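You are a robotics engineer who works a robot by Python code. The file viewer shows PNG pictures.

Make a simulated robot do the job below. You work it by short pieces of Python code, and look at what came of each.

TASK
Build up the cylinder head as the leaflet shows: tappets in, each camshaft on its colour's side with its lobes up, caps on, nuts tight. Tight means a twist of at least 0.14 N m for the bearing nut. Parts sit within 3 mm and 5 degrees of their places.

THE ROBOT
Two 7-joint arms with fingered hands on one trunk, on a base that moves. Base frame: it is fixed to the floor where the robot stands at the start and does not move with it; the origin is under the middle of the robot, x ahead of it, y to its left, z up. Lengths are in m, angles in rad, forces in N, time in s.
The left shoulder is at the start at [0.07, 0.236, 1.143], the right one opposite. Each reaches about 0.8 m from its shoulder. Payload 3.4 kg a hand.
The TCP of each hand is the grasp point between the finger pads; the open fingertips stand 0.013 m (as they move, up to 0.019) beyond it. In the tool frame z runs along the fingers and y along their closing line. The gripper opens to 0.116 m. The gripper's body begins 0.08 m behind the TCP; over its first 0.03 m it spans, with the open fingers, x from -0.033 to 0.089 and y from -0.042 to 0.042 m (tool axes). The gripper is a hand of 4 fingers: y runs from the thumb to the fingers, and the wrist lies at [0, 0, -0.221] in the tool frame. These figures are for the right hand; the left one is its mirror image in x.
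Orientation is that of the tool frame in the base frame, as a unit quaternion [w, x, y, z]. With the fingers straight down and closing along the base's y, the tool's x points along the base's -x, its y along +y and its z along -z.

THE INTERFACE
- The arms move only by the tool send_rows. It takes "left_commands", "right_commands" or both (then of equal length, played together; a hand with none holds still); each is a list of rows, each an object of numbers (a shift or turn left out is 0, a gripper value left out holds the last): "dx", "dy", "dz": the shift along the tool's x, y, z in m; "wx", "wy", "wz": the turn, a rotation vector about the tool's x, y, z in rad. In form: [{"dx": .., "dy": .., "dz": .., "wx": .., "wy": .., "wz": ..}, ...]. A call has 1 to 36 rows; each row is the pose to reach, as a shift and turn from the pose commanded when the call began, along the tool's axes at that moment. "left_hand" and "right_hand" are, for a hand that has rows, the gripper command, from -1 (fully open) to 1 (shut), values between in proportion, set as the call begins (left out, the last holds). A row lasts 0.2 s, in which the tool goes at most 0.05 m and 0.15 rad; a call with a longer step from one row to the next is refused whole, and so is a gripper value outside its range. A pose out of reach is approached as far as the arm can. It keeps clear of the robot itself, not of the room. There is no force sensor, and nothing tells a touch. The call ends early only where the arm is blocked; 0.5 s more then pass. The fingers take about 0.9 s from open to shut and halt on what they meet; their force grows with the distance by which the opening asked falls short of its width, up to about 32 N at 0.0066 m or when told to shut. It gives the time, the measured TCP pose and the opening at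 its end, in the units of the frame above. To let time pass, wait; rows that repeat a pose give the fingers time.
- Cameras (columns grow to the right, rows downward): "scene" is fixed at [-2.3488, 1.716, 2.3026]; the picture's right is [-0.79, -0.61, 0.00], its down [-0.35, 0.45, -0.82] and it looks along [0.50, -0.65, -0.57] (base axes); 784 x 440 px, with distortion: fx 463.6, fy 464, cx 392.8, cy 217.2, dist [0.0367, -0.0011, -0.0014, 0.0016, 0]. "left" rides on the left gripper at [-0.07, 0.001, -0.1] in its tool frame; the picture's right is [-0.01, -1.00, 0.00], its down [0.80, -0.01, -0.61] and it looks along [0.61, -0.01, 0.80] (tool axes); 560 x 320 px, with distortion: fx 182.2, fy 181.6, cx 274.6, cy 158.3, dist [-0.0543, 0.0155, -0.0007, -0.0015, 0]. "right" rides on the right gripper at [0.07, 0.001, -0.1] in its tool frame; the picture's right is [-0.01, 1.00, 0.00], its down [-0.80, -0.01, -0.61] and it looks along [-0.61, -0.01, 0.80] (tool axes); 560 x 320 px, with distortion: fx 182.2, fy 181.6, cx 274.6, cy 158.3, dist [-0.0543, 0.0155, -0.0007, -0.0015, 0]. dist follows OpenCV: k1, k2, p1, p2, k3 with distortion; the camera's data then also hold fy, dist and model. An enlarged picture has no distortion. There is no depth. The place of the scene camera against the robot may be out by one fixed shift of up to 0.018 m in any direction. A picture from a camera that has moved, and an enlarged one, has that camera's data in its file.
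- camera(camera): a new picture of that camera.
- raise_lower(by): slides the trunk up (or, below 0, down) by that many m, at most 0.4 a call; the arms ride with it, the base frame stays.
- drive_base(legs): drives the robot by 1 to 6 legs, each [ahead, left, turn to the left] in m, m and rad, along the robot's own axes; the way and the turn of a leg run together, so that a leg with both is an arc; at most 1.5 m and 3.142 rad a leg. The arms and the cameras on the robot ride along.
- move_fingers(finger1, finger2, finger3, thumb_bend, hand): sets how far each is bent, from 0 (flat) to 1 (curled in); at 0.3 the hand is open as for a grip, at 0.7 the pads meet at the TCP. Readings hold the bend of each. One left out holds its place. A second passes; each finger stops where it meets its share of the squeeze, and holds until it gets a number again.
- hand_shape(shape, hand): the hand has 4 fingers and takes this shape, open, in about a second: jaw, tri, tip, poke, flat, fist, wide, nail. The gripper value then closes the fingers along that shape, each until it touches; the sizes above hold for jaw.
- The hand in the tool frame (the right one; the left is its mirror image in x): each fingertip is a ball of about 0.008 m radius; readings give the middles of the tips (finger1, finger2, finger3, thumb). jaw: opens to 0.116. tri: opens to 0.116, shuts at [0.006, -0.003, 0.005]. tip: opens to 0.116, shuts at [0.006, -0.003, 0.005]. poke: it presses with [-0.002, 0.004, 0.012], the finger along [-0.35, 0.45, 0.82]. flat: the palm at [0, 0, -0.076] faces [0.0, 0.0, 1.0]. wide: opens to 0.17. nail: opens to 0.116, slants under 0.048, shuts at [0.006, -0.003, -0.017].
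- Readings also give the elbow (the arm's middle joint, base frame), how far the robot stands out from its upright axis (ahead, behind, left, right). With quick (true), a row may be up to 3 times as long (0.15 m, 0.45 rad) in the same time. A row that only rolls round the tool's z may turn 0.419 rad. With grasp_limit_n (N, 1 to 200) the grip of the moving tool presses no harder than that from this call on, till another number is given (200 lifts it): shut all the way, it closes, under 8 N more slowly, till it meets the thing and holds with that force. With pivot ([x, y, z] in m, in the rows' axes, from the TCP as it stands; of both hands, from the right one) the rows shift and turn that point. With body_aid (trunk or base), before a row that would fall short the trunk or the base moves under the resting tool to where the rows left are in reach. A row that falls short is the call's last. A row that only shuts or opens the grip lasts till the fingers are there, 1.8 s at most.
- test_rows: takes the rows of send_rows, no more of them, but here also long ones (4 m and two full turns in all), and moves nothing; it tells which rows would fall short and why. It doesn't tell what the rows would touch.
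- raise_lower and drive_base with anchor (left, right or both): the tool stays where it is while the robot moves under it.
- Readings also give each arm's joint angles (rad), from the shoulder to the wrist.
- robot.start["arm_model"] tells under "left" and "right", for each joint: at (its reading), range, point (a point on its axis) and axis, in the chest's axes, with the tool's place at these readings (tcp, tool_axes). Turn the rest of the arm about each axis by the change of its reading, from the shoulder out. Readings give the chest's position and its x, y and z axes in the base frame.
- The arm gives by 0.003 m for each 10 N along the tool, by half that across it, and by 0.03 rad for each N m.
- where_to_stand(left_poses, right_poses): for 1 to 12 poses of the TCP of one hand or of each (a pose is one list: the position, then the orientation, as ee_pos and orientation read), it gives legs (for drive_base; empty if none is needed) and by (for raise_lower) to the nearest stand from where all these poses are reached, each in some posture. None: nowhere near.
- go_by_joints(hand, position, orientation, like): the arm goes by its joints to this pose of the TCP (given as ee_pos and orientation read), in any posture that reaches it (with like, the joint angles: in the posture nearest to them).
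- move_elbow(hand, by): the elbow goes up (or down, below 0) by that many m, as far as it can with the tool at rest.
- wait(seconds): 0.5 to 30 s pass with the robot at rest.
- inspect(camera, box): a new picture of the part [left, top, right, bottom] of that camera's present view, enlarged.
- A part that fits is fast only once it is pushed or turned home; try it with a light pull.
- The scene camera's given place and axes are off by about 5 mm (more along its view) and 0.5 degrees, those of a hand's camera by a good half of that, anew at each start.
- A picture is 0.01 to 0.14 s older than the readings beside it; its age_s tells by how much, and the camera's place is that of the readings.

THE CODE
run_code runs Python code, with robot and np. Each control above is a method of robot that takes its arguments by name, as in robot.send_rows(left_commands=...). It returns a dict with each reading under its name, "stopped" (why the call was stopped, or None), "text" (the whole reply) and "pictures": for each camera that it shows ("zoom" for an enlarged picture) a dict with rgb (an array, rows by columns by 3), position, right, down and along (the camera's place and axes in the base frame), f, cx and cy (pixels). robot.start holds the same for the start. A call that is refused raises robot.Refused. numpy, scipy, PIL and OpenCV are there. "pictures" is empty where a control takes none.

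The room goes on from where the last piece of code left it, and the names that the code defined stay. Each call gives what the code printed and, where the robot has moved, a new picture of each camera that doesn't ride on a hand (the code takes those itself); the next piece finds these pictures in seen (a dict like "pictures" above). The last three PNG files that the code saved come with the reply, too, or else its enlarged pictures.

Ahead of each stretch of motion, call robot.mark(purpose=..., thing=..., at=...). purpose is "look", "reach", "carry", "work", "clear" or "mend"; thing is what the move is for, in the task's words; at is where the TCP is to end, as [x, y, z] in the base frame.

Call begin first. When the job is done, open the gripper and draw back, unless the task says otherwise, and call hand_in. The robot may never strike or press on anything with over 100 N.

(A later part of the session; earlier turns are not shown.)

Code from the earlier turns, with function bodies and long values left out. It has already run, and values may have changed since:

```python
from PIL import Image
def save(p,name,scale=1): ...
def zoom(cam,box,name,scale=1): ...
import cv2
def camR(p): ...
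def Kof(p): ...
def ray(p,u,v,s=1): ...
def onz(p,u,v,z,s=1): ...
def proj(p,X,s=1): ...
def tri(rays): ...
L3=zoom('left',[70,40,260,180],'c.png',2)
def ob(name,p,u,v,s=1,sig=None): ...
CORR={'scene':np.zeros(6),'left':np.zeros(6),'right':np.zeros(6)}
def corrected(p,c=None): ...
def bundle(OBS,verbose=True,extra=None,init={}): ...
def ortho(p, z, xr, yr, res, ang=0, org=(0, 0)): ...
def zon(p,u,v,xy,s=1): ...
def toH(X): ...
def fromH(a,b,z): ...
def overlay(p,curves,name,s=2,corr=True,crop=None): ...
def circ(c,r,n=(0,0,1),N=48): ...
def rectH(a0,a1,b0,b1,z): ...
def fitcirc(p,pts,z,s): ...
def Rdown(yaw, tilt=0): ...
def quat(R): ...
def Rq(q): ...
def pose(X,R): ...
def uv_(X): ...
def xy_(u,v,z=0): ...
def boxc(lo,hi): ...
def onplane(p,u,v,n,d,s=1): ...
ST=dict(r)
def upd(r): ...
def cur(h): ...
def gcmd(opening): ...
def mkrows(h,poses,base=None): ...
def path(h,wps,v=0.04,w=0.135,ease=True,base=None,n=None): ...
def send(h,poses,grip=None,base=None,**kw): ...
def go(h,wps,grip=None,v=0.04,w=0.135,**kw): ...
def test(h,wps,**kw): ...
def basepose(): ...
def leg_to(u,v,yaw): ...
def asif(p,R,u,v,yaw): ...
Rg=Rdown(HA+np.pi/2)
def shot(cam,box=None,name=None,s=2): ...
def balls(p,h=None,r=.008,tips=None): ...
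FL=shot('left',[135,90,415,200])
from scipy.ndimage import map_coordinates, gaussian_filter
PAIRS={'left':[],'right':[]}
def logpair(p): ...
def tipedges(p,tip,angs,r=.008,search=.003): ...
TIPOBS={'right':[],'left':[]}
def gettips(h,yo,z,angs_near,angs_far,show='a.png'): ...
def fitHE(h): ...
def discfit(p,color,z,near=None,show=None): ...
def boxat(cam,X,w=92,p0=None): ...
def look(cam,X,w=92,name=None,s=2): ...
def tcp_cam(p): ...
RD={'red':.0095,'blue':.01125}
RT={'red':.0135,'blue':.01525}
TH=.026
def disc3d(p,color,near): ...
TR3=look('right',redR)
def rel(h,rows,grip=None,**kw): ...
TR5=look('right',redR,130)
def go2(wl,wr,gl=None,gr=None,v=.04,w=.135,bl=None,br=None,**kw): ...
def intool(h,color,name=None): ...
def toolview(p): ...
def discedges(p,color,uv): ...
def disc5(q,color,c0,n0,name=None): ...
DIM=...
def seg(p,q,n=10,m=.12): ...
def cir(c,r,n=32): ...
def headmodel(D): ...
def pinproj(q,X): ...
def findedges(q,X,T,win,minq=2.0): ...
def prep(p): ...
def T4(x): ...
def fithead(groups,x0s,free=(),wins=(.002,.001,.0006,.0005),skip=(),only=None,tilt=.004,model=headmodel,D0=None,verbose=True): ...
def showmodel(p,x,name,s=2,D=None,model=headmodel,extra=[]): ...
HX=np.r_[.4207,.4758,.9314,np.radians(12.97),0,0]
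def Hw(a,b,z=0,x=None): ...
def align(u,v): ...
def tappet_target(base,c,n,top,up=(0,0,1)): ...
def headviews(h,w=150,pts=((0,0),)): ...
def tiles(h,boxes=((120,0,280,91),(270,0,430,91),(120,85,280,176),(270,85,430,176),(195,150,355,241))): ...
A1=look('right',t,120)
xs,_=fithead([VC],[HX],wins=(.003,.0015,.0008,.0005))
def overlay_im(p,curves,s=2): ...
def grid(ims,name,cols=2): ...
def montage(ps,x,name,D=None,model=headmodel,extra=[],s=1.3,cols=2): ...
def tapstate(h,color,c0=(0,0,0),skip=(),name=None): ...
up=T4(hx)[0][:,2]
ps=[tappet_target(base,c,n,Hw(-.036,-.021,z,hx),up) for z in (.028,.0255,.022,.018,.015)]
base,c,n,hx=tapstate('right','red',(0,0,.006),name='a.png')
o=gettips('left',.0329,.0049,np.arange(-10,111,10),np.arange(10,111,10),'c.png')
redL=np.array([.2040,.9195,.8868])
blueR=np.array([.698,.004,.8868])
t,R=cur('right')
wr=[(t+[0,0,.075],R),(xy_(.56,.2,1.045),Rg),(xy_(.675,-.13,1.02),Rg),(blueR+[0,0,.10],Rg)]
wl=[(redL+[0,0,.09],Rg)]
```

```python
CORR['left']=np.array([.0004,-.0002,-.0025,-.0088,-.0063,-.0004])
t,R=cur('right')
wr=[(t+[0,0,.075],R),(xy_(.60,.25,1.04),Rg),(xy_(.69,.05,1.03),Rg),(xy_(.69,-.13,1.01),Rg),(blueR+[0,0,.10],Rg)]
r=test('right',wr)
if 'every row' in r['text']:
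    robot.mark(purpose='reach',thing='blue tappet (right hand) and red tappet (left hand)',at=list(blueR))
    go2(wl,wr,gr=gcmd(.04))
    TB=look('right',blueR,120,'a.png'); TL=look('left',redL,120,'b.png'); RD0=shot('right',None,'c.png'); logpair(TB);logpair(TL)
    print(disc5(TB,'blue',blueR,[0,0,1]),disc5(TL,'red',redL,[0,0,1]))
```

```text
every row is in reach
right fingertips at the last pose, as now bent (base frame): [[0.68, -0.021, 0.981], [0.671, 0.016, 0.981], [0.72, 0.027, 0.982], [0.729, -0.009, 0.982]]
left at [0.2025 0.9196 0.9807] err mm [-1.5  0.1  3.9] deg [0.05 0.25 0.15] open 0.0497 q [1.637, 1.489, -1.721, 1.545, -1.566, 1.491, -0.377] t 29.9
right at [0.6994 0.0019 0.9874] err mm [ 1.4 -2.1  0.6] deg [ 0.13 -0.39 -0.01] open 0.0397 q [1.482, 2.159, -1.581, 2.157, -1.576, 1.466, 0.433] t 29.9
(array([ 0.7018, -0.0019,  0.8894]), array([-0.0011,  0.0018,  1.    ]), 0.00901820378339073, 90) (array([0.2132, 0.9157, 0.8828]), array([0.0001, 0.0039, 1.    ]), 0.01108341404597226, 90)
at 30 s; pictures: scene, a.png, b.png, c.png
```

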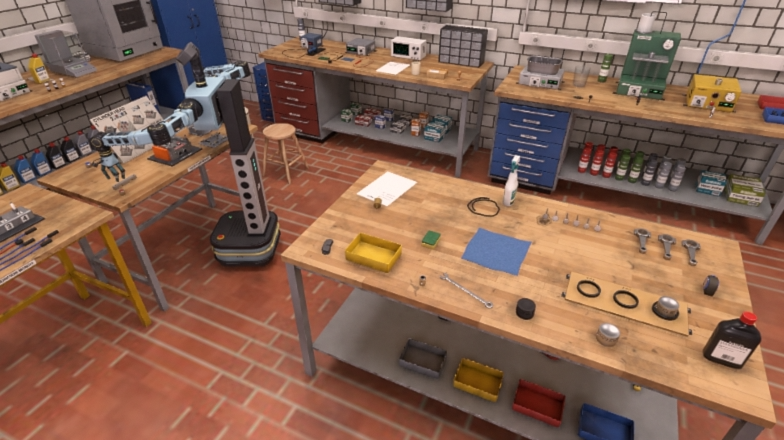

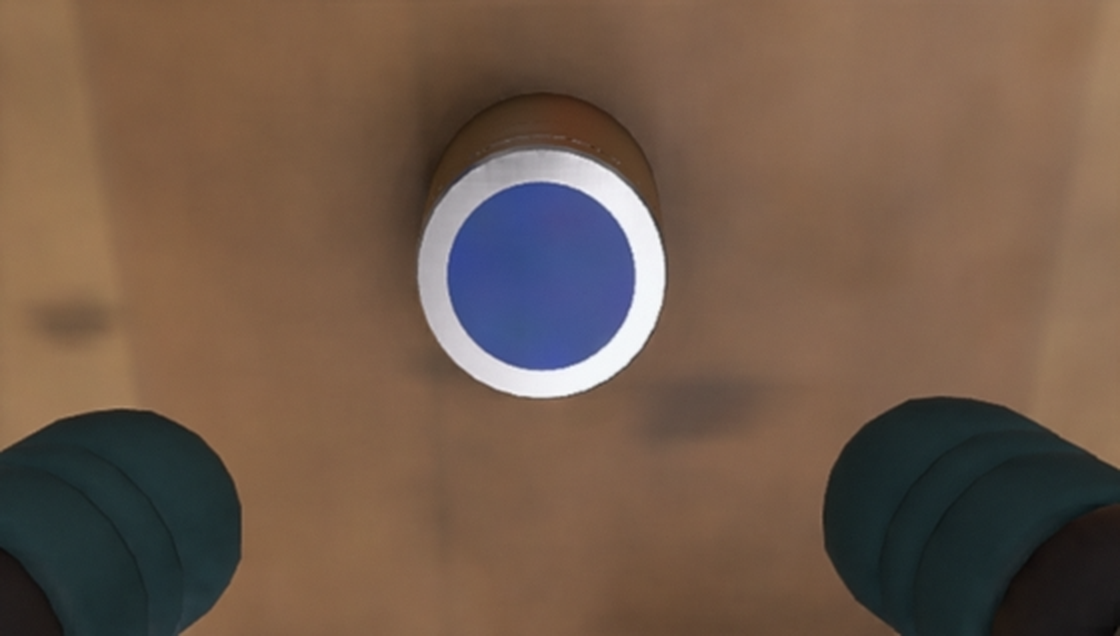

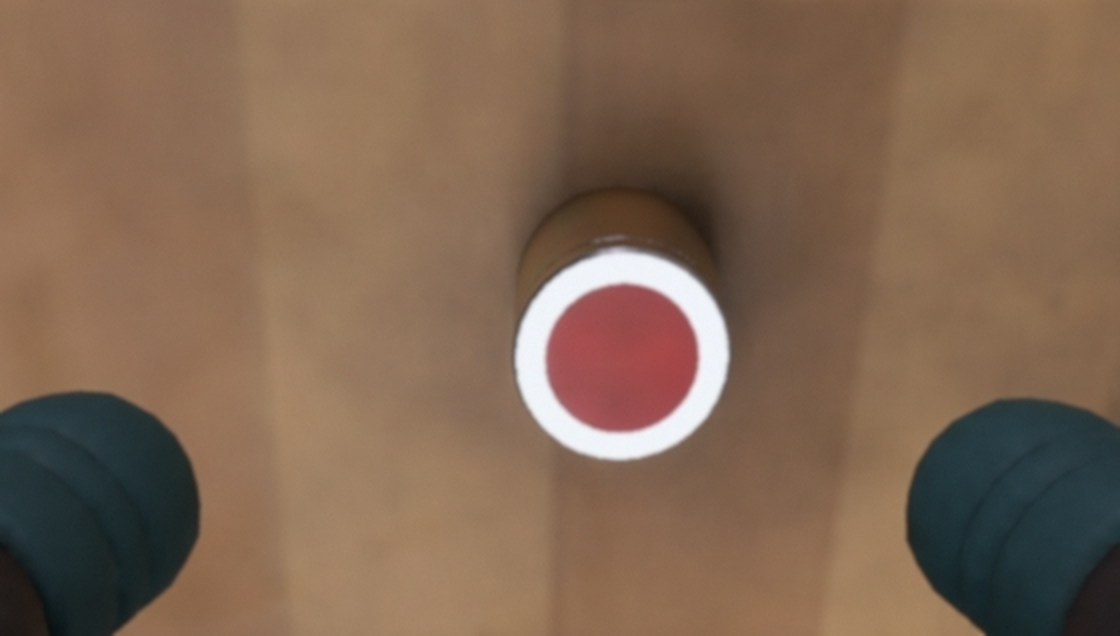

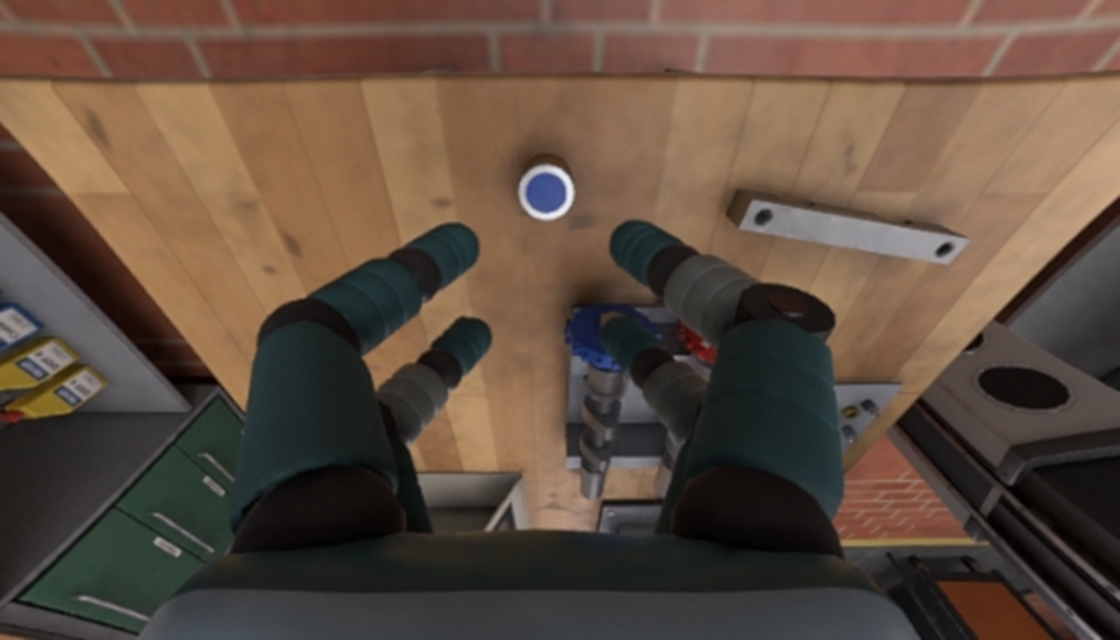

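```python
RD['blue']=.0115;RT['blue']=.0155
def onplane_c(p,c,z): o=corrected(p)['position']; return o+(c-o)*(z-o[2])/(c[2]-o[2])
blueR=onplane_c(TB,disc5(TB,'blue',blueR,[0,0,1])[0],.886); redL=onplane_c(TL,disc5(TL,'red',redL,[0,0,1])[0],.886); print(blueR,redL)
go2([(redL+[0,0,.03],Rg),(redL+[0,0,.0005],Rg)],[(blueR+[0,0,.03],Rg),(blueR+[0,0,.0005],Rg)],bl=tcp_cam(TL),br=tcp_cam(TB),v=.035)
TB2=look('right',blueR,120,'a.png'); TL2=look('left',redL,120,'b.png')
cb=disc5(toolview(TB2),'blue',[0,0,0],[0,0,-1]);cr=disc5(toolview(TL2),'red',[0,0,0],[0,0,-1]);print(cb,cr)
print(disc5(TB2,'blue',blueR,[0,0,1]),disc5(TL2,'red',redL,[0,0,1]))
```

```text
[ 0.7015 -0.0008  0.886 ] [0.2128 0.9169 0.886 ]
left at [0.2137 0.9183 0.8877] err mm [0.9 1.4 1.2] deg [ 0.05  0.25 -0.27] open 0.0498 q [1.454, 1.393, -1.801, 1.459, -1.555, 1.227, -0.375] t 32.0
right at [ 0.7006 -0.0011  0.8873] err mm [-0.9 -0.3  0.8] deg [-0.25  0.05  0.07] open 0.0398 q [1.398, 2.051, -1.848, 2.059, -1.709, 1.155, 0.463] t 32.0
(array([-0.0006, -0.0006, -0.    ]), array([ 0.0043,  0.0003, -1.    ]), 0.008328413388392249, 90) (array([0.0006, 0.0011, 0.0004]), array([-0.0039,  0.001 , -1.    ]), 0.007530623544792572, 90)
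(array([0.7009, 0.    , 0.886 ]), array([ 0.0028, -0.0021,  1.    ]), 0.00832841303638563, 90) (array([0.2132, 0.9161, 0.8864]), array([0.0007, 0.0042, 1.    ]), 0.007530624034412202, 90)
at 32 s; pictures: scene, a.png, b.png
```

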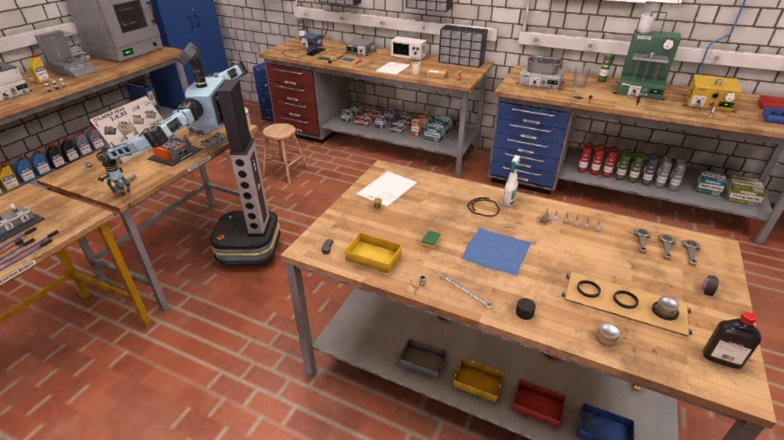

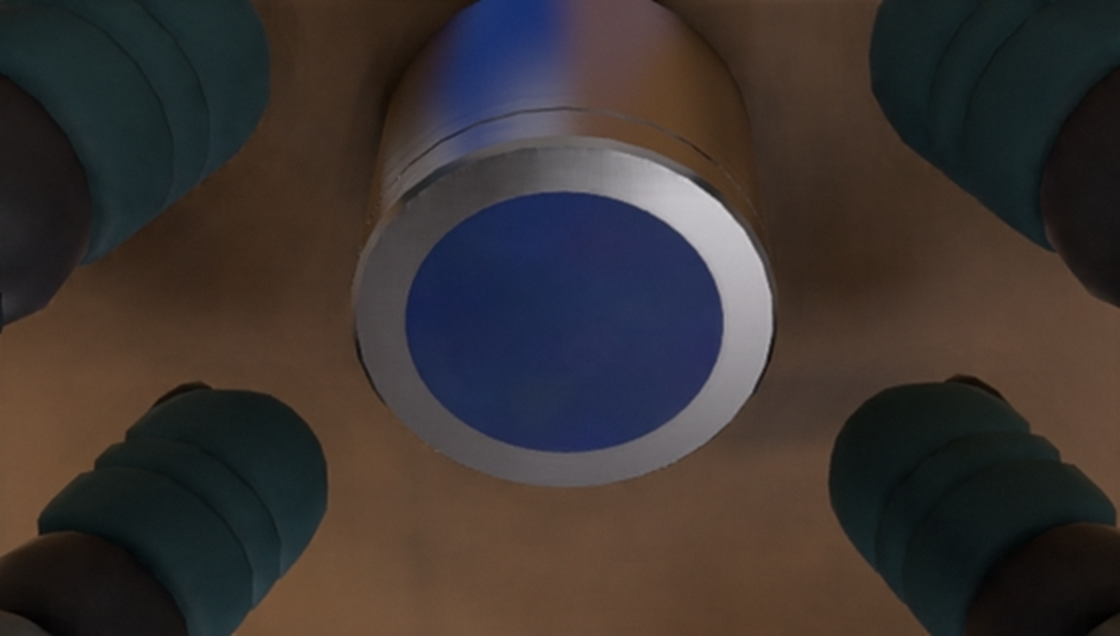

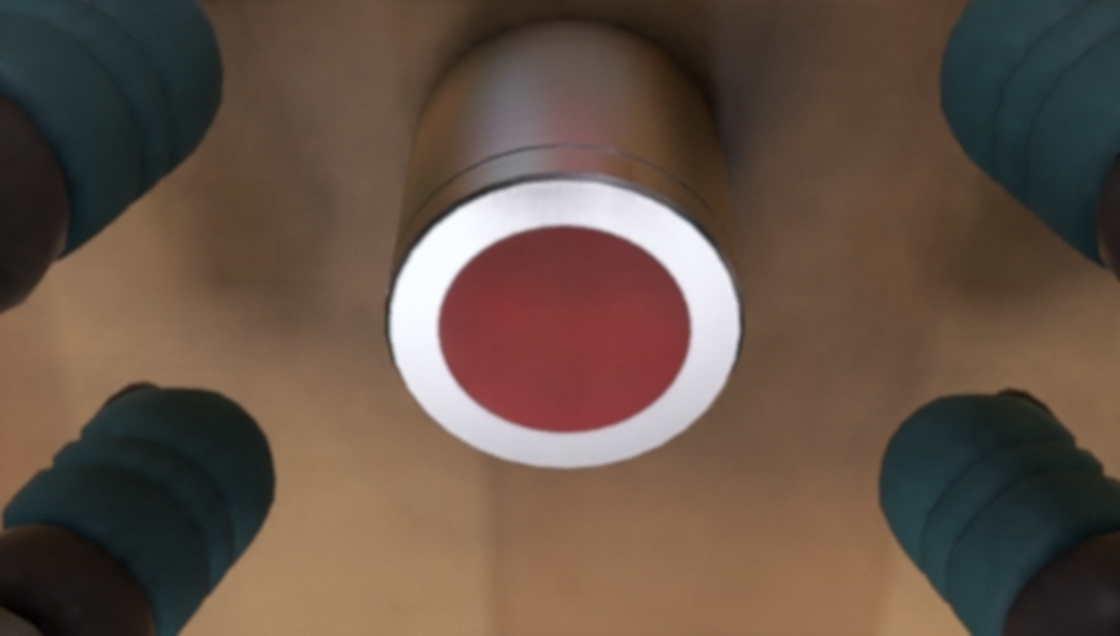

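```python
def fingers(h,b=None,**k):
    a=dict(finger1=b,finger2=b,finger3=b,thumb_bend=b) if b is not None else {}
    a.update(k); r=upd(robot.move_fingers(hand=h,**a)); print(h,ST[h+'_bend'],ST[h+'_fingertips'],ST[h+'_opening'],ST['time_s']); return r
fingers('right',.685); fingers('left',.705)
TB2=look('right',blueR,120,'a.png'); TL2=look('left',redL,120,'b.png')
cb=disc5(toolview(TB2),'blue',[0,0,0],[0,0,-1]);cr=disc5(toolview(TL2),'red',[0,0,0],[0,0,-1]);print(cb,cr)
```

```text
right [0.66, 0.66, 0.66, 0.68] [[0.0187, 0.0133, 0.0051], [-0.0186, 0.0136, 0.0052], [-0.0189, -0.0143, 0.0047], [0.0175, -0.011, 0.0053]] 0.0097 33.3
left [0.7, 0.7, 0.7, 0.7] [[-0.02, 0.0074, 0.0047], [0.0197, 0.0074, 0.0043], [0.019, -0.0089, 0.0046], [-0.0195, -0.0079, 0.0053]] 0.0009 34.8
(array([ 0.001 ,  0.0001, -0.0005]), array([ 0.0232,  0.0168, -0.9996]), 0.008916435358801399, 90) (array([-0.0003, -0.0005, -0.0006]), array([-0.03  , -0.0173, -0.9994]), 0.008983192378487874, 90)
at 35 s; pictures: scene, a.png, b.png
```

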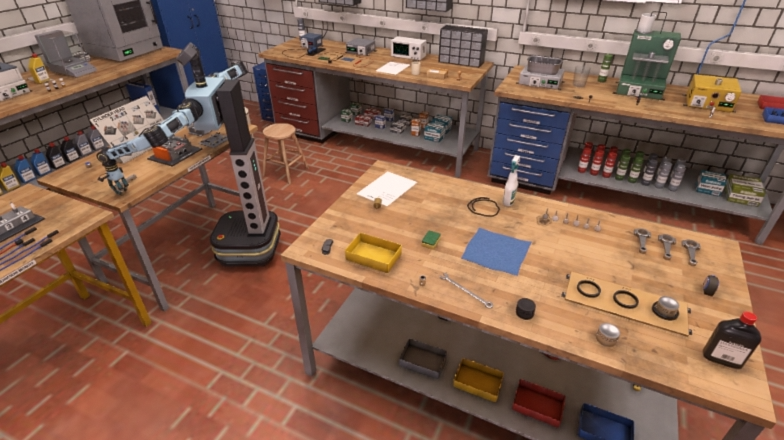

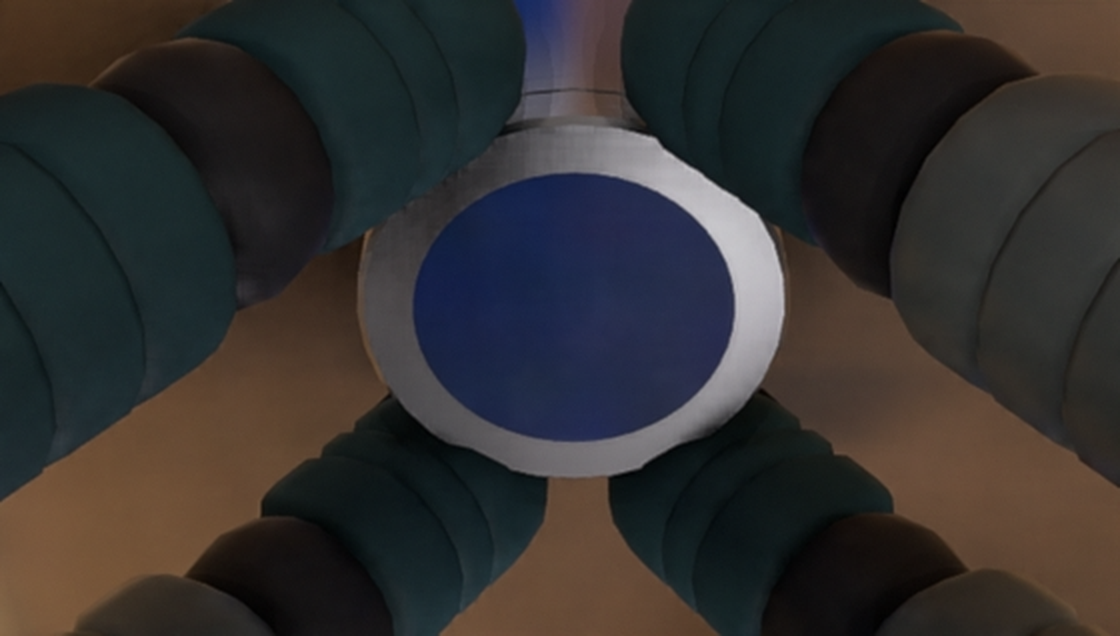

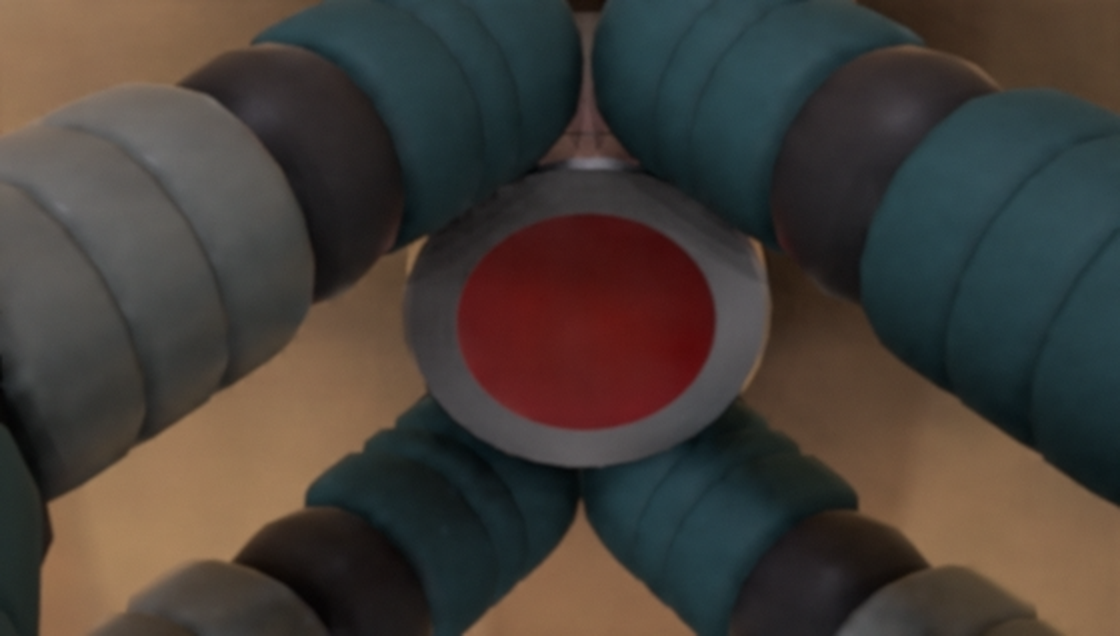

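```python
for g in ([L3],[FL]):
    xs,_=fithead([g],[HX],wins=(.006,.003,.0015,.001)); print((xs[0]-HX)[:3]*1000)
robot.mark(purpose='carry',thing='red tappet (left hand) and blue tappet (right hand)',at=list(Hw(-.036,.021,.015)))
go2([(cur('left')[0]+[0,0,.035],None)],[(cur('right')[0]+[0,0,.035],None)],v=.02)
TB2=look('right',cur('right')[0],120); TL2=look('left',cur('left')[0],120)
cb=disc5(toolview(TB2),'blue',[0,0,0],[0,0,-1]);cr=disc5(toolview(TL2),'red',[0,0,0],[0,0,-1]);print(cb,cr,ST['right_fingertips'],ST['left_fingertips'])
bl=tcp_cam(TL2)
tl=tappet_target((bl[0],Rg),cr[0],cr[1],Hw(-.036,.021,.036))
wl=[(xy_(.43,.74,1.01),Rg),(xy_(.475,.47,1.04),tl[1]),(tl[0]+[0,0,.045],tl[1]),tl]
wr=[(xy_(.69,-.16,1.0),Rg),(xy_(.69,-.05,1.03),Rg),(xy_(.66,.12,1.04),Rg)]
test('left',wl);test('right',wr)
```

```text
pose [0.4202 0.4752 0.9296] yaw 12.74 tilt [0.44 0.15] sd mm [0.09 0.16 0.19]
edges 312 inliers 284 med px 0.37
[-0.516  -0.6103 -1.8187]
pose [0.4203 0.4735 0.9313] yaw 12.75 tilt [0.26 0.17] sd mm [0.11 0.17 0.27]
edges 384 inliers 320 med px 0.33
[-0.3592 -2.346  -0.0538]
left at [0.2124 0.9178 0.9225] err mm [-1.5 -0.5  0. ] deg [0. 0. 0.] open 0.0001 q [1.511, 1.436, -1.751, 1.508, -1.567, 1.335, -0.368] t 35.9
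right at [0.6996 0.0002 0.923 ] err mm [-1.1  1.3  0.9] deg [-0. -0.  0.] open 0.007 q [1.429, 2.103, -1.752, 2.105, -1.667, 1.274, 0.445] t 35.9
(array([ 0.001 ,  0.0001, -0.0004]), array([ 0.0243,  0.024 , -0.9994]), 0.007258193751288888, 90) (array([-0.0011, -0.0001, -0.0009]), array([-0.0354,  0.0004, -0.9994]), 0.004928321094129114, 50) [[0.0185, 0.0103, 0.0053], [-0.019, 0.0103, 0.0042], [-0.0186, -0.0093, 0.0046], [0.0184, -0.011, 0.003]] [[-0.0192, 0.0075, 0.0048], [0.0197, 0.0074, 0.0043], [0.0188, -0.0078, 0.004], [-0.0194, -0.0071, 0.0051]]
every row is in reach
left fingertips at the last pose, as now bent (base frame): [[0.368, 0.503, 0.962], [0.378, 0.466, 0.962], [0.392, 0.47, 0.962], [0.383, 0.507, 0.962]]
every row is in reach
right fingertips at the last pose, as now bent (base frame): [[0.61, 0.246, 1.036], [0.602, 0.283, 1.037], [0.621, 0.288, 1.037], [0.631, 0.251, 1.037]]
at 36 s; pictures: scene, 207_zoom.png, 209_zoom.png
```

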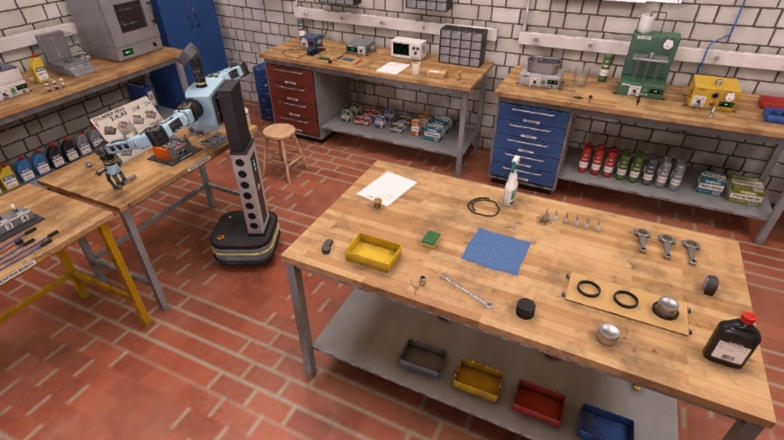

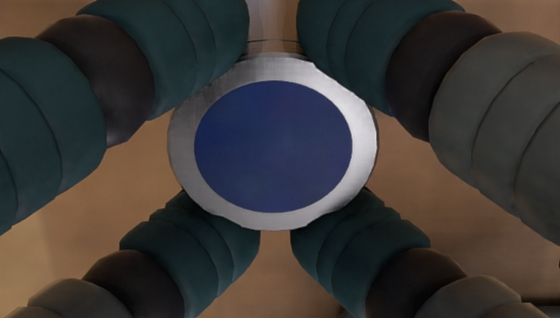

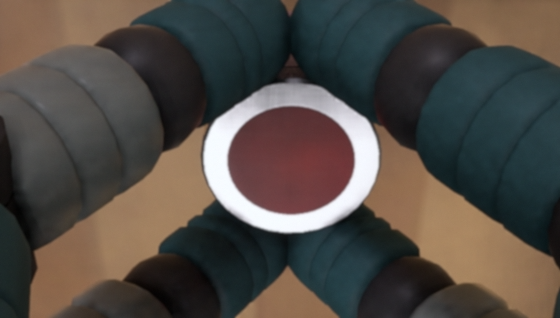

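```python
wl=[(xy_(.43,.74,1.01),Rg),(xy_(.478,.47,1.05),tl[1]),(tl[0]+[0,0,.055],tl[1]),tl]
go2(wl,wr,bl=bl,br=tcp_cam(TB2))
base,c,n,hx=tapstate('left','red',name='a.png')
```

```text
left at [0.3785 0.4857 0.9665] err mm [-2.5 -1.4  0. ] deg [-0.42  0.19 -0.33] open 0.0 q [1.662, 0.572, -1.787, 2.325, -1.637, 1.428, 1.311] t 40.3
right at [0.6169 0.265  1.0411] err mm [ 2.  -3.1  1.1] deg [0.36 0.45 0.15] open 0.0069 q [1.468, 1.326, -1.323, 2.353, -1.48, 1.688, 1.463] t 40.3
pose [0.4209 0.4753 0.9299] yaw 12.81 tilt [-0.36  0.02] sd mm [0.01 0.01 0.03]
edges 306 inliers 281 med px 0.25
in tool [-0.0002 -0.0006  0.0005] [-0.0567 -0.004  -0.9984] 0.007 90 top in head [-0.0372  0.0181  0.0354] bottom [-0.0373  0.0175  0.0094]
at 40 s; pictures: scene, a.png
```

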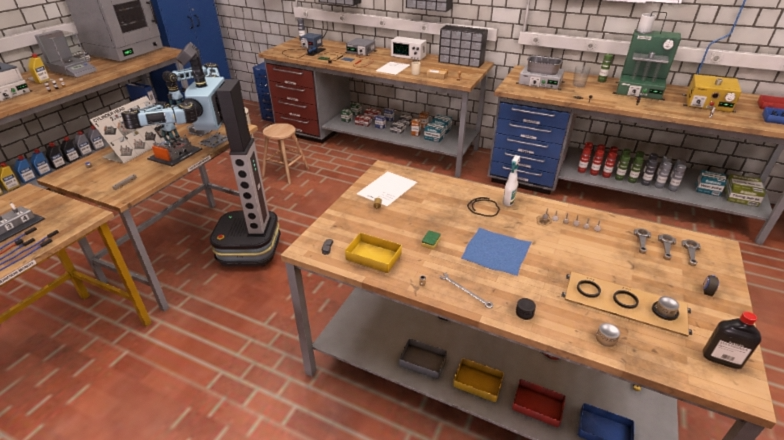

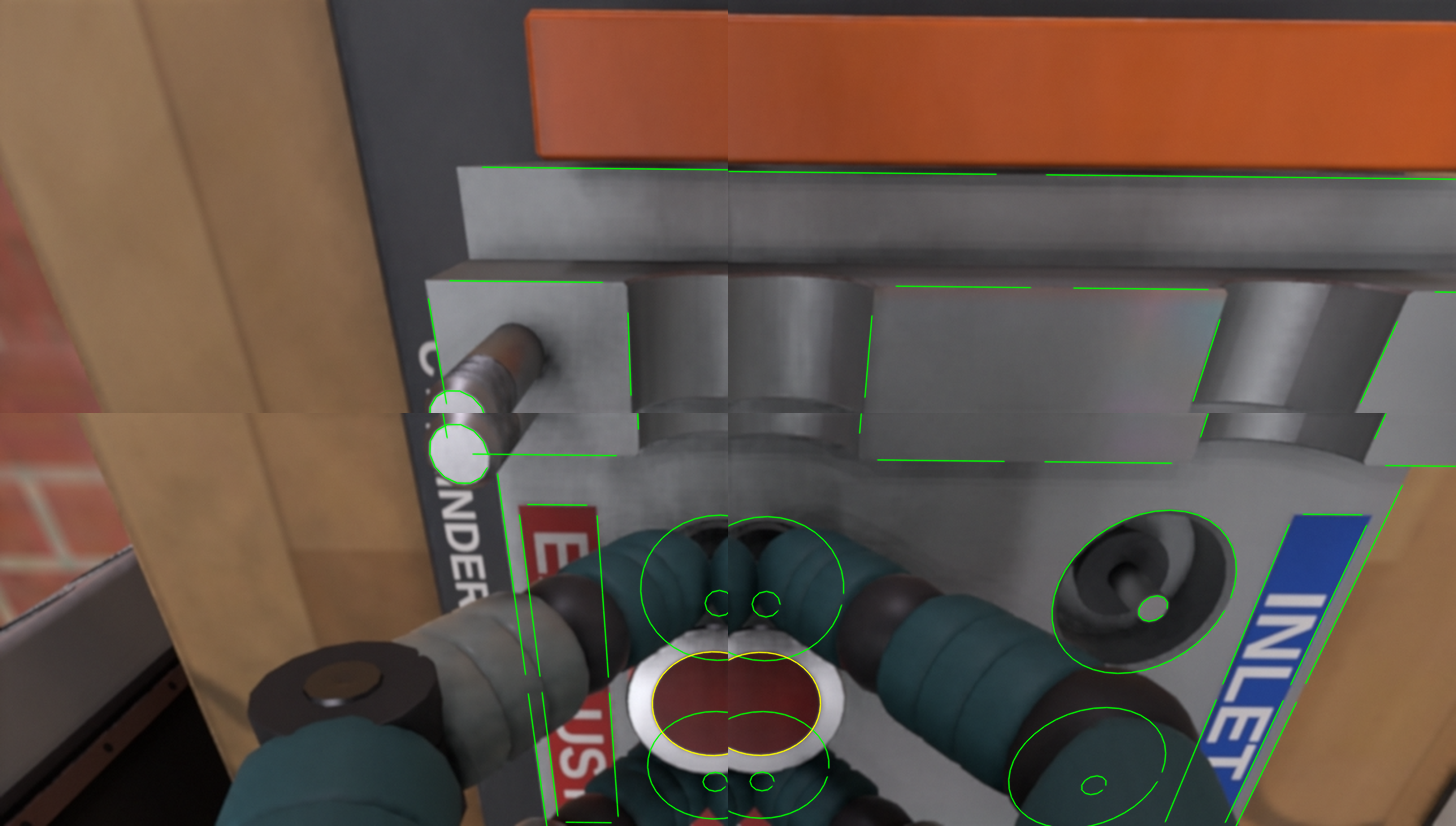

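```python
def radprof(q,c,n,rs=np.arange(.007,.018,.00005),angs=None):
    n=np.array(n);e=np.cross(n,[1,0,0]);e/=np.linalg.norm(e);f=np.cross(n,e); qq=corrected(q); out=[]
    for a in np.radians(angs):
        X=c+rs[:,None]*(np.cos(a)*e+np.sin(a)*f); uv,_=pinproj(qq,X); out.append(map_coordinates(q['rgb'][...,1].astype(float),[uv[:,1],uv[:,0]],order=1))
    return rs,np.mean(out,0)
def edgesr(q,color,angs=(-10,-5,0,5,10,170,175,180,185,190)):
    c,n,e,k=disc5(q,color,[0,0,0],[0,0,-1]); res=[]
    for an in (angs[:5],angs[5:]):
        rs,v=radprof(q,c,n,angs=an); g=np.gradient(gaussian_filter(v,2)); i=np.argmax(g*(rs<RD[color]+.001)); j=np.argmin(g*(rs>RD[color]+.002)); res.append((round(rs[i]*1000,2),round(rs[j]*1000,2),int(v[(i+j)//2])))
    return c,res
A=look('left',cur('left')[0],92)
for p,col in ((TR3,'red'),(TR5,'red'),(TL2,'red'),(A,'red'),(TB2,'blue')): print(p['cam'],col,edgesr(toolview(p),col))
```

```text
right red (array([ 0.0008, -0.0013, -0.0014]), [(np.float64(9.5), np.float64(12.95), 61), (np.float64(9.5), np.float64(13.0), 127)])
right red (array([-0.0003,  0.0006, -0.0007]), [(np.float64(9.5), np.float64(13.45), 62), (np.float64(9.5), np.float64(13.0), 121)])
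left red (array([-0.0011, -0.0001, -0.0009]), [(np.float64(9.5), np.float64(13.1), 246), (np.float64(9.3), np.float64(12.9), 251)])
left red (array([-0.0004, -0.0006,  0.0002]), [(np.float64(9.5), np.float64(13.1), 208), (np.float64(9.55), np.float64(13.1), 248)])
right blue (array([ 0.001 ,  0.0001, -0.0004]), [(np.float64(11.5), np.float64(15.0), 88), (np.float64(11.5), np.float64(15.05), 199)])
at 40 s; pictures: 223_zoom.png
```

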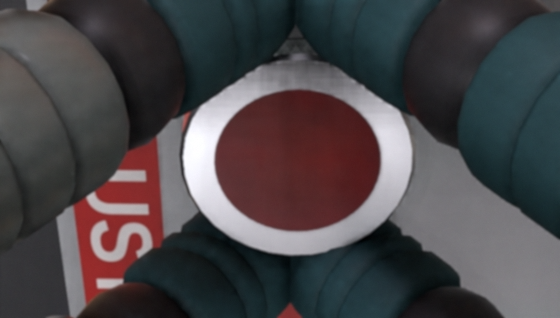

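```python
c=np.array([-.00072,-.0006,-.0003]); up=T4(hx)[0][:,2]
ps=[tappet_target(base,c,n,Hw(-.036,.021,z,hx),up) for z in (.033,.030,.028,.025,.021,.018,.016)]
send('left',ps,base=base)
base,c,n,hx=tapstate('left','red',c,name='a.png');print(ST['left_fingertips'])
```

```text
pose [0.4202 0.4756 0.9307] yaw 12.73 tilt [-0.17  0.12] sd mm [0.01 0.02 0.03]
edges 269 inliers 210 med px 0.3
in tool [ 0.0007 -0.0007 -0.007 ] [ 0.0622 -0.0079 -0.998 ] 0.007 90 top in head [-0.036   0.0213  0.0242] bottom [-0.0361  0.0245 -0.0016]
[[-0.0188, 0.008, 0.0046], [0.0193, 0.0074, 0.0041], [0.019, -0.0081, 0.0046], [-0.0181, -0.0079, 0.0035]]
at 42 s; pictures: scene, a.png
```

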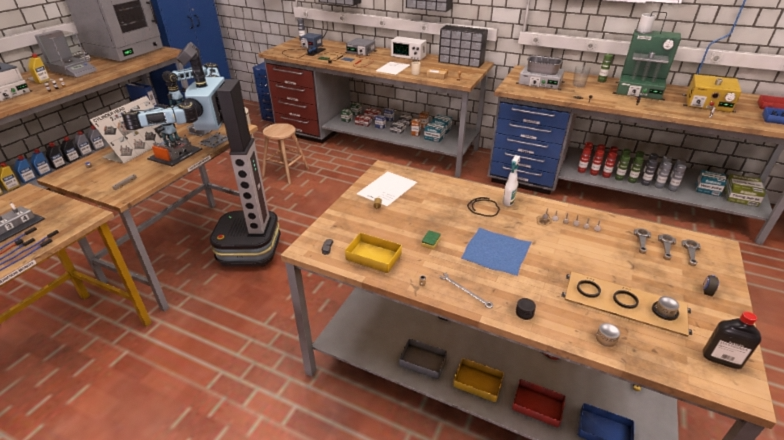

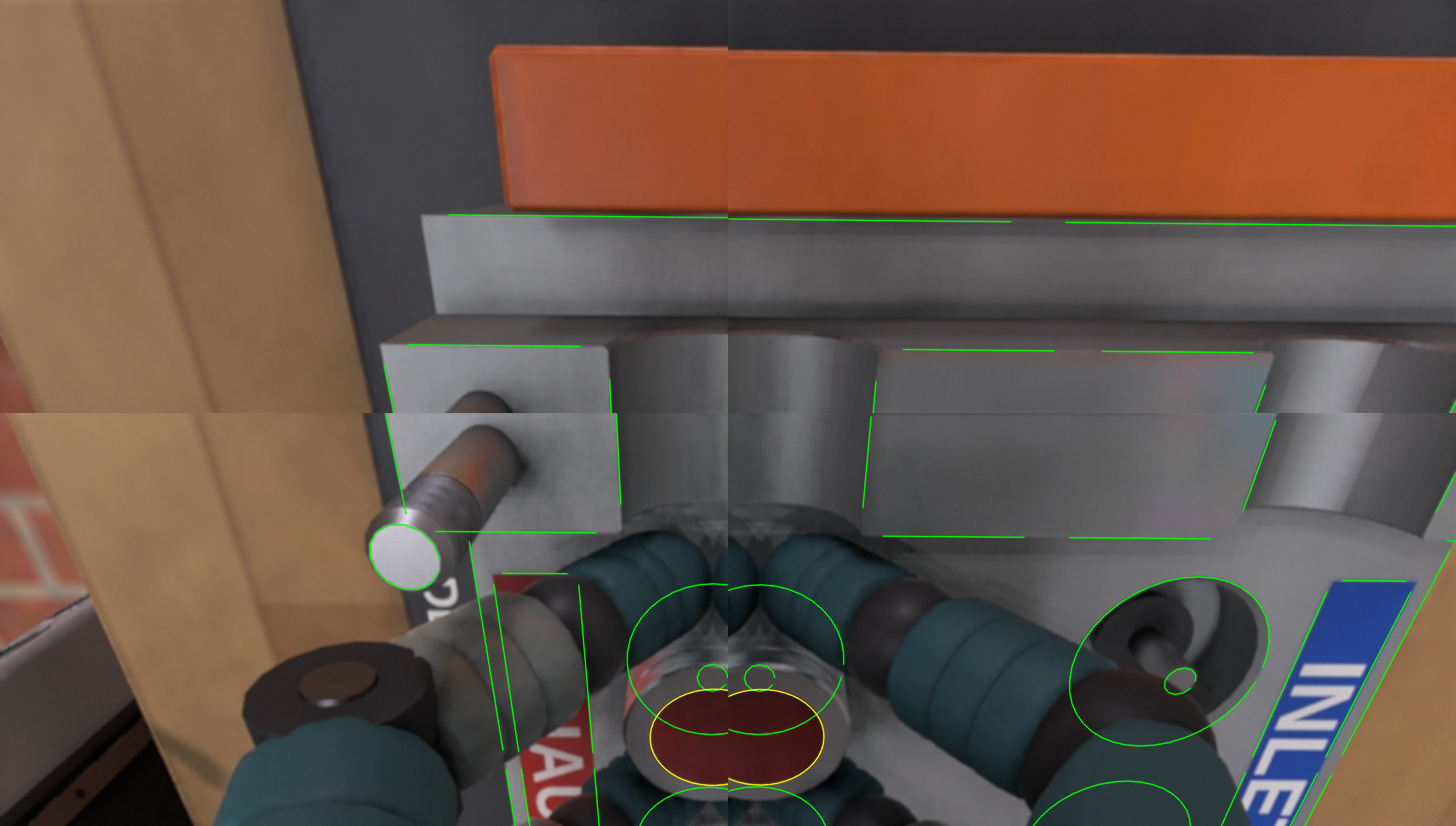

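```python
robot.mark(purpose='mend',thing='red tappet caught on the rim',at=list(Hw(-.036,.021,.015)))
up=T4(hx)[0][:,2]
tg=tappet_target(base,c,n,Hw(-.036,.021,.0285,hx),up)
send('left',[(base[0]+[0,0,.003],base[1]),tg,tg],base=base)
base,c,n,hx=tapstate('left','red',c,name='a.png');print(ST['left_fingertips'])
A=look('left',cur('left')[0],92);print(edgesr(toolview(A),'red'))
```

```text
pose [0.4221 0.475  0.93  ] yaw 12.85 tilt [-0.21  0.05] sd mm [0.01 0.03 0.03]
edges 268 inliers 230 med px 0.32
in tool [-0.0001 -0.0006 -0.0053] [ 0.0128 -0.0315 -0.9994] 0.007 90 top in head [-0.0356  0.0221  0.0255] bottom [-0.0362  0.0209 -0.0005]
[[-0.0193, 0.0077, 0.005], [0.018, 0.0065, 0.0041], [0.0191, -0.0062, 0.0044], [-0.0192, -0.0087, 0.0058]]
(array([-0.0003, -0.0006, -0.0055]), [(np.float64(9.5), np.float64(13.05), 148), (np.float64(9.5), np.float64(13.1), 185)])
at 44 s; pictures: scene, a.png
```

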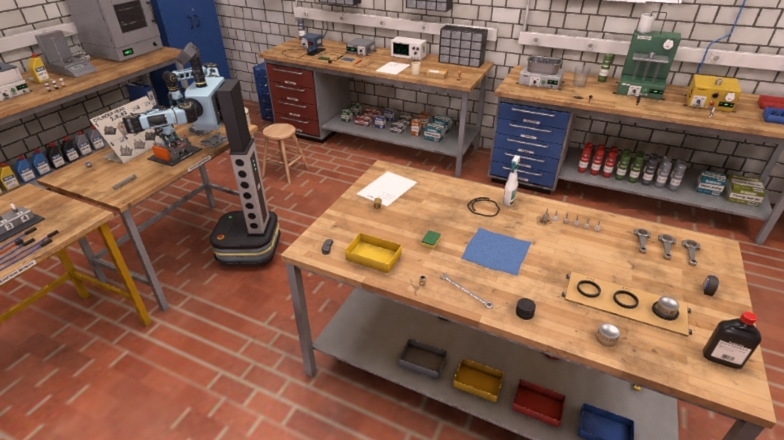

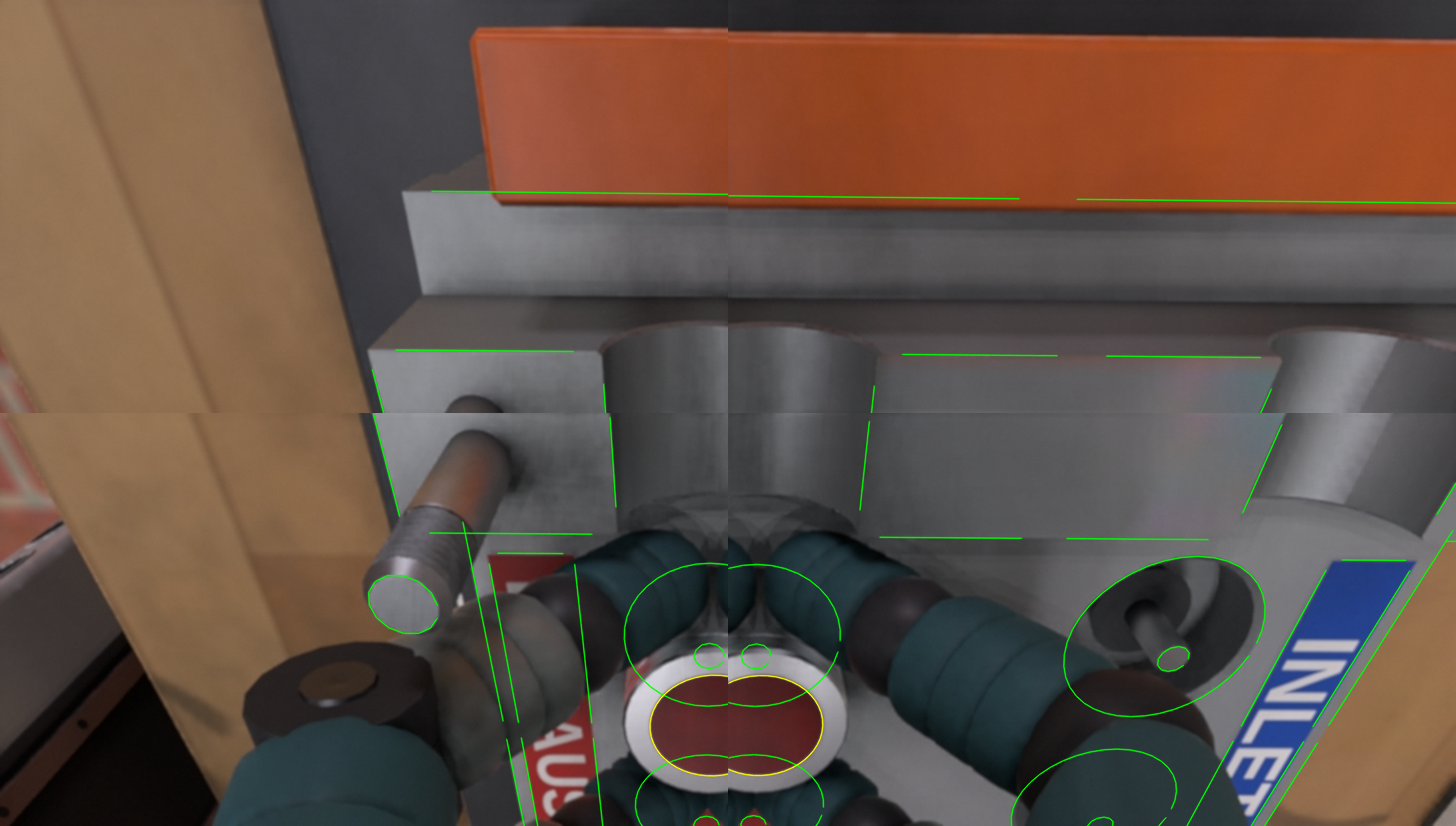

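```python
robot.mark(purpose='carry',thing='red tappet',at=list(Hw(-.036,.021,.015)))
up=T4(hx)[0][:,2]
ps=[tappet_target(base,c,n,Hw(-.036,.0209,z,hx),up) for z in (.0255,.024,.022,.0205)]
send('left',ps,base=base)
base,c,n,hx=tapstate('left','red',c,name='a.png');print(ST['left_fingertips'])
```

```text
pose [0.421  0.4744 0.93  ] yaw 12.8 tilt [-0.35 -0.11] sd mm [0.01 0.02 0.02]
edges 267 inliers 219 med px 0.36
in tool [ 0.0011 -0.0018 -0.0059] [ 0.0788 -0.1052 -0.9913] 0.007 90 top in head [-0.0346  0.0195  0.0229] bottom [-0.0366  0.021  -0.003 ]
[[-0.0186, 0.006, 0.0037], [0.0194, 0.0071, 0.0047], [0.0201, -0.0081, 0.0044], [-0.018, -0.008, 0.005]]
at 45 s; pictures: scene, a.png
```

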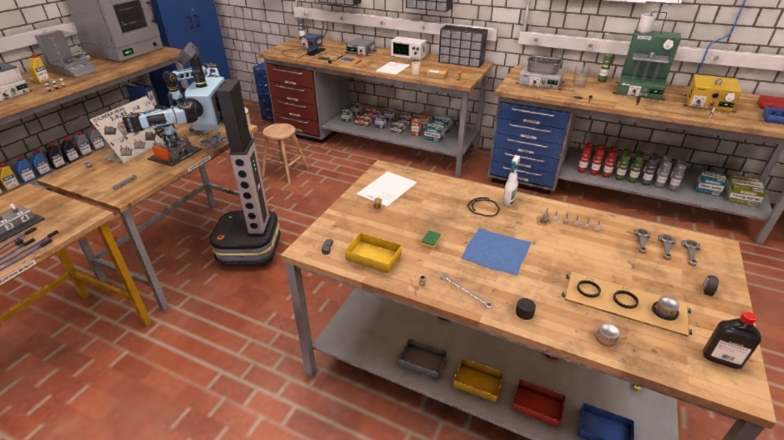

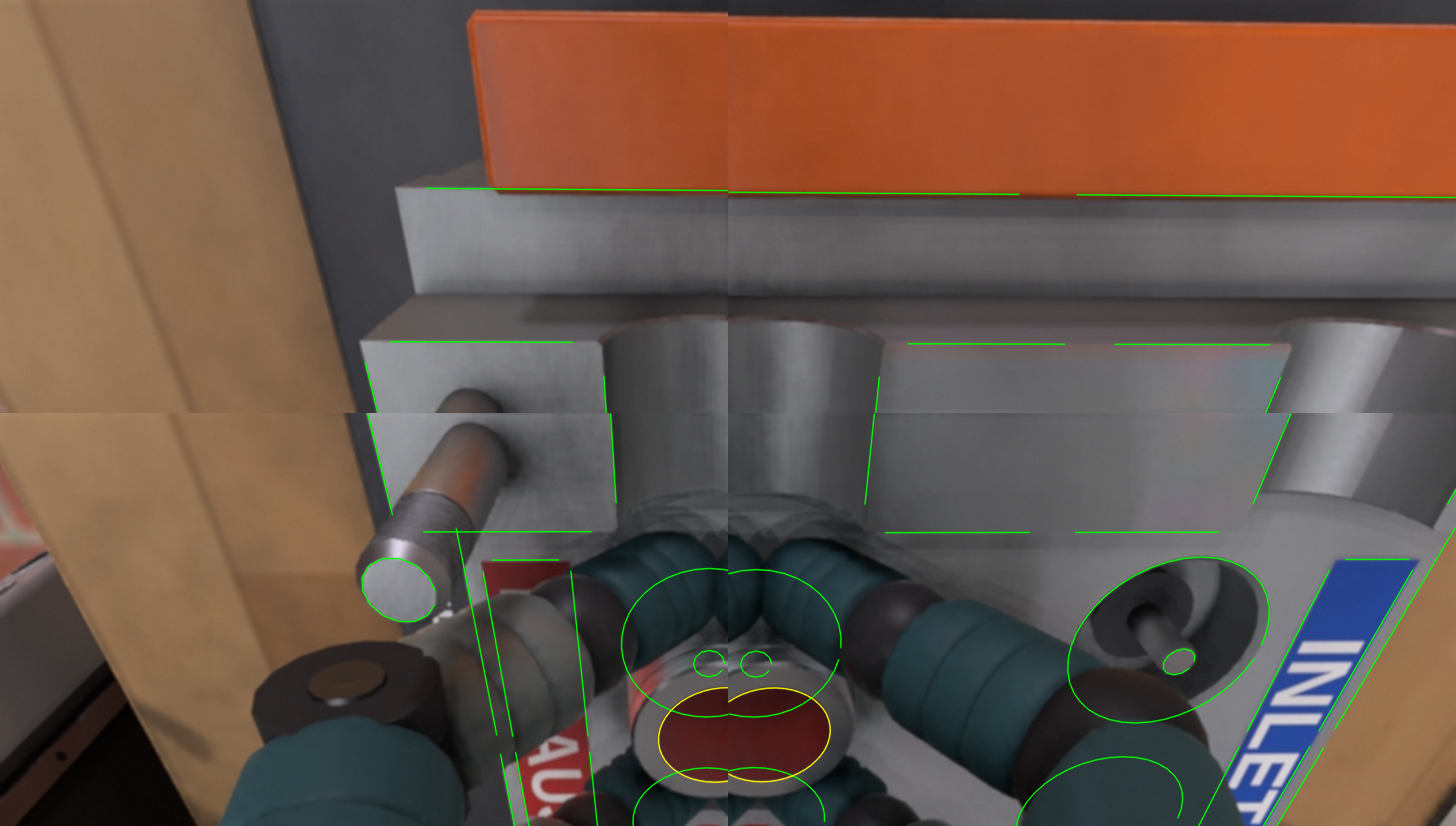

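```python
robot.mark(purpose='mend',thing='red tappet cocked in its bore',at=list(Hw(-.036,.021,.015)))
up=T4(hx)[0][:,2]
# expect about half of the tilt in the grip to spring back
c_,n_=np.array([.0004,-.0013,-.0056]),np.array([.045,-.07,-.9965])
tg=tappet_target(base,c_,n_,Hw(-.0358,.0209,.0262,hx),up)
send('left',[(base[0]+[0,0,.002],base[1]),tg,tg],base=base)
base,c,n,hx=tapstate('left','red',c,name='a.png');print(ST['left_fingertips'])
```

```text
pose [0.4205 0.4751 0.9316] yaw 12.79 tilt [-0.35 -0.1 ] sd mm [0.02 0.02 0.02]
edges 259 inliers 206 med px 0.3
in tool [-0.0004  0.0012 -0.0032] [-0.0048  0.1101 -0.9939] 0.007 90 top in head [-0.0395  0.0212  0.0223] bottom [-0.0349  0.0201 -0.0032]
[[-0.0193, 0.01, 0.0042], [0.0185, 0.0094, 0.0039], [0.0197, -0.0079, 0.004], [-0.019, -0.0093, 0.0052]]
at 46 s; pictures: scene, a.png
```

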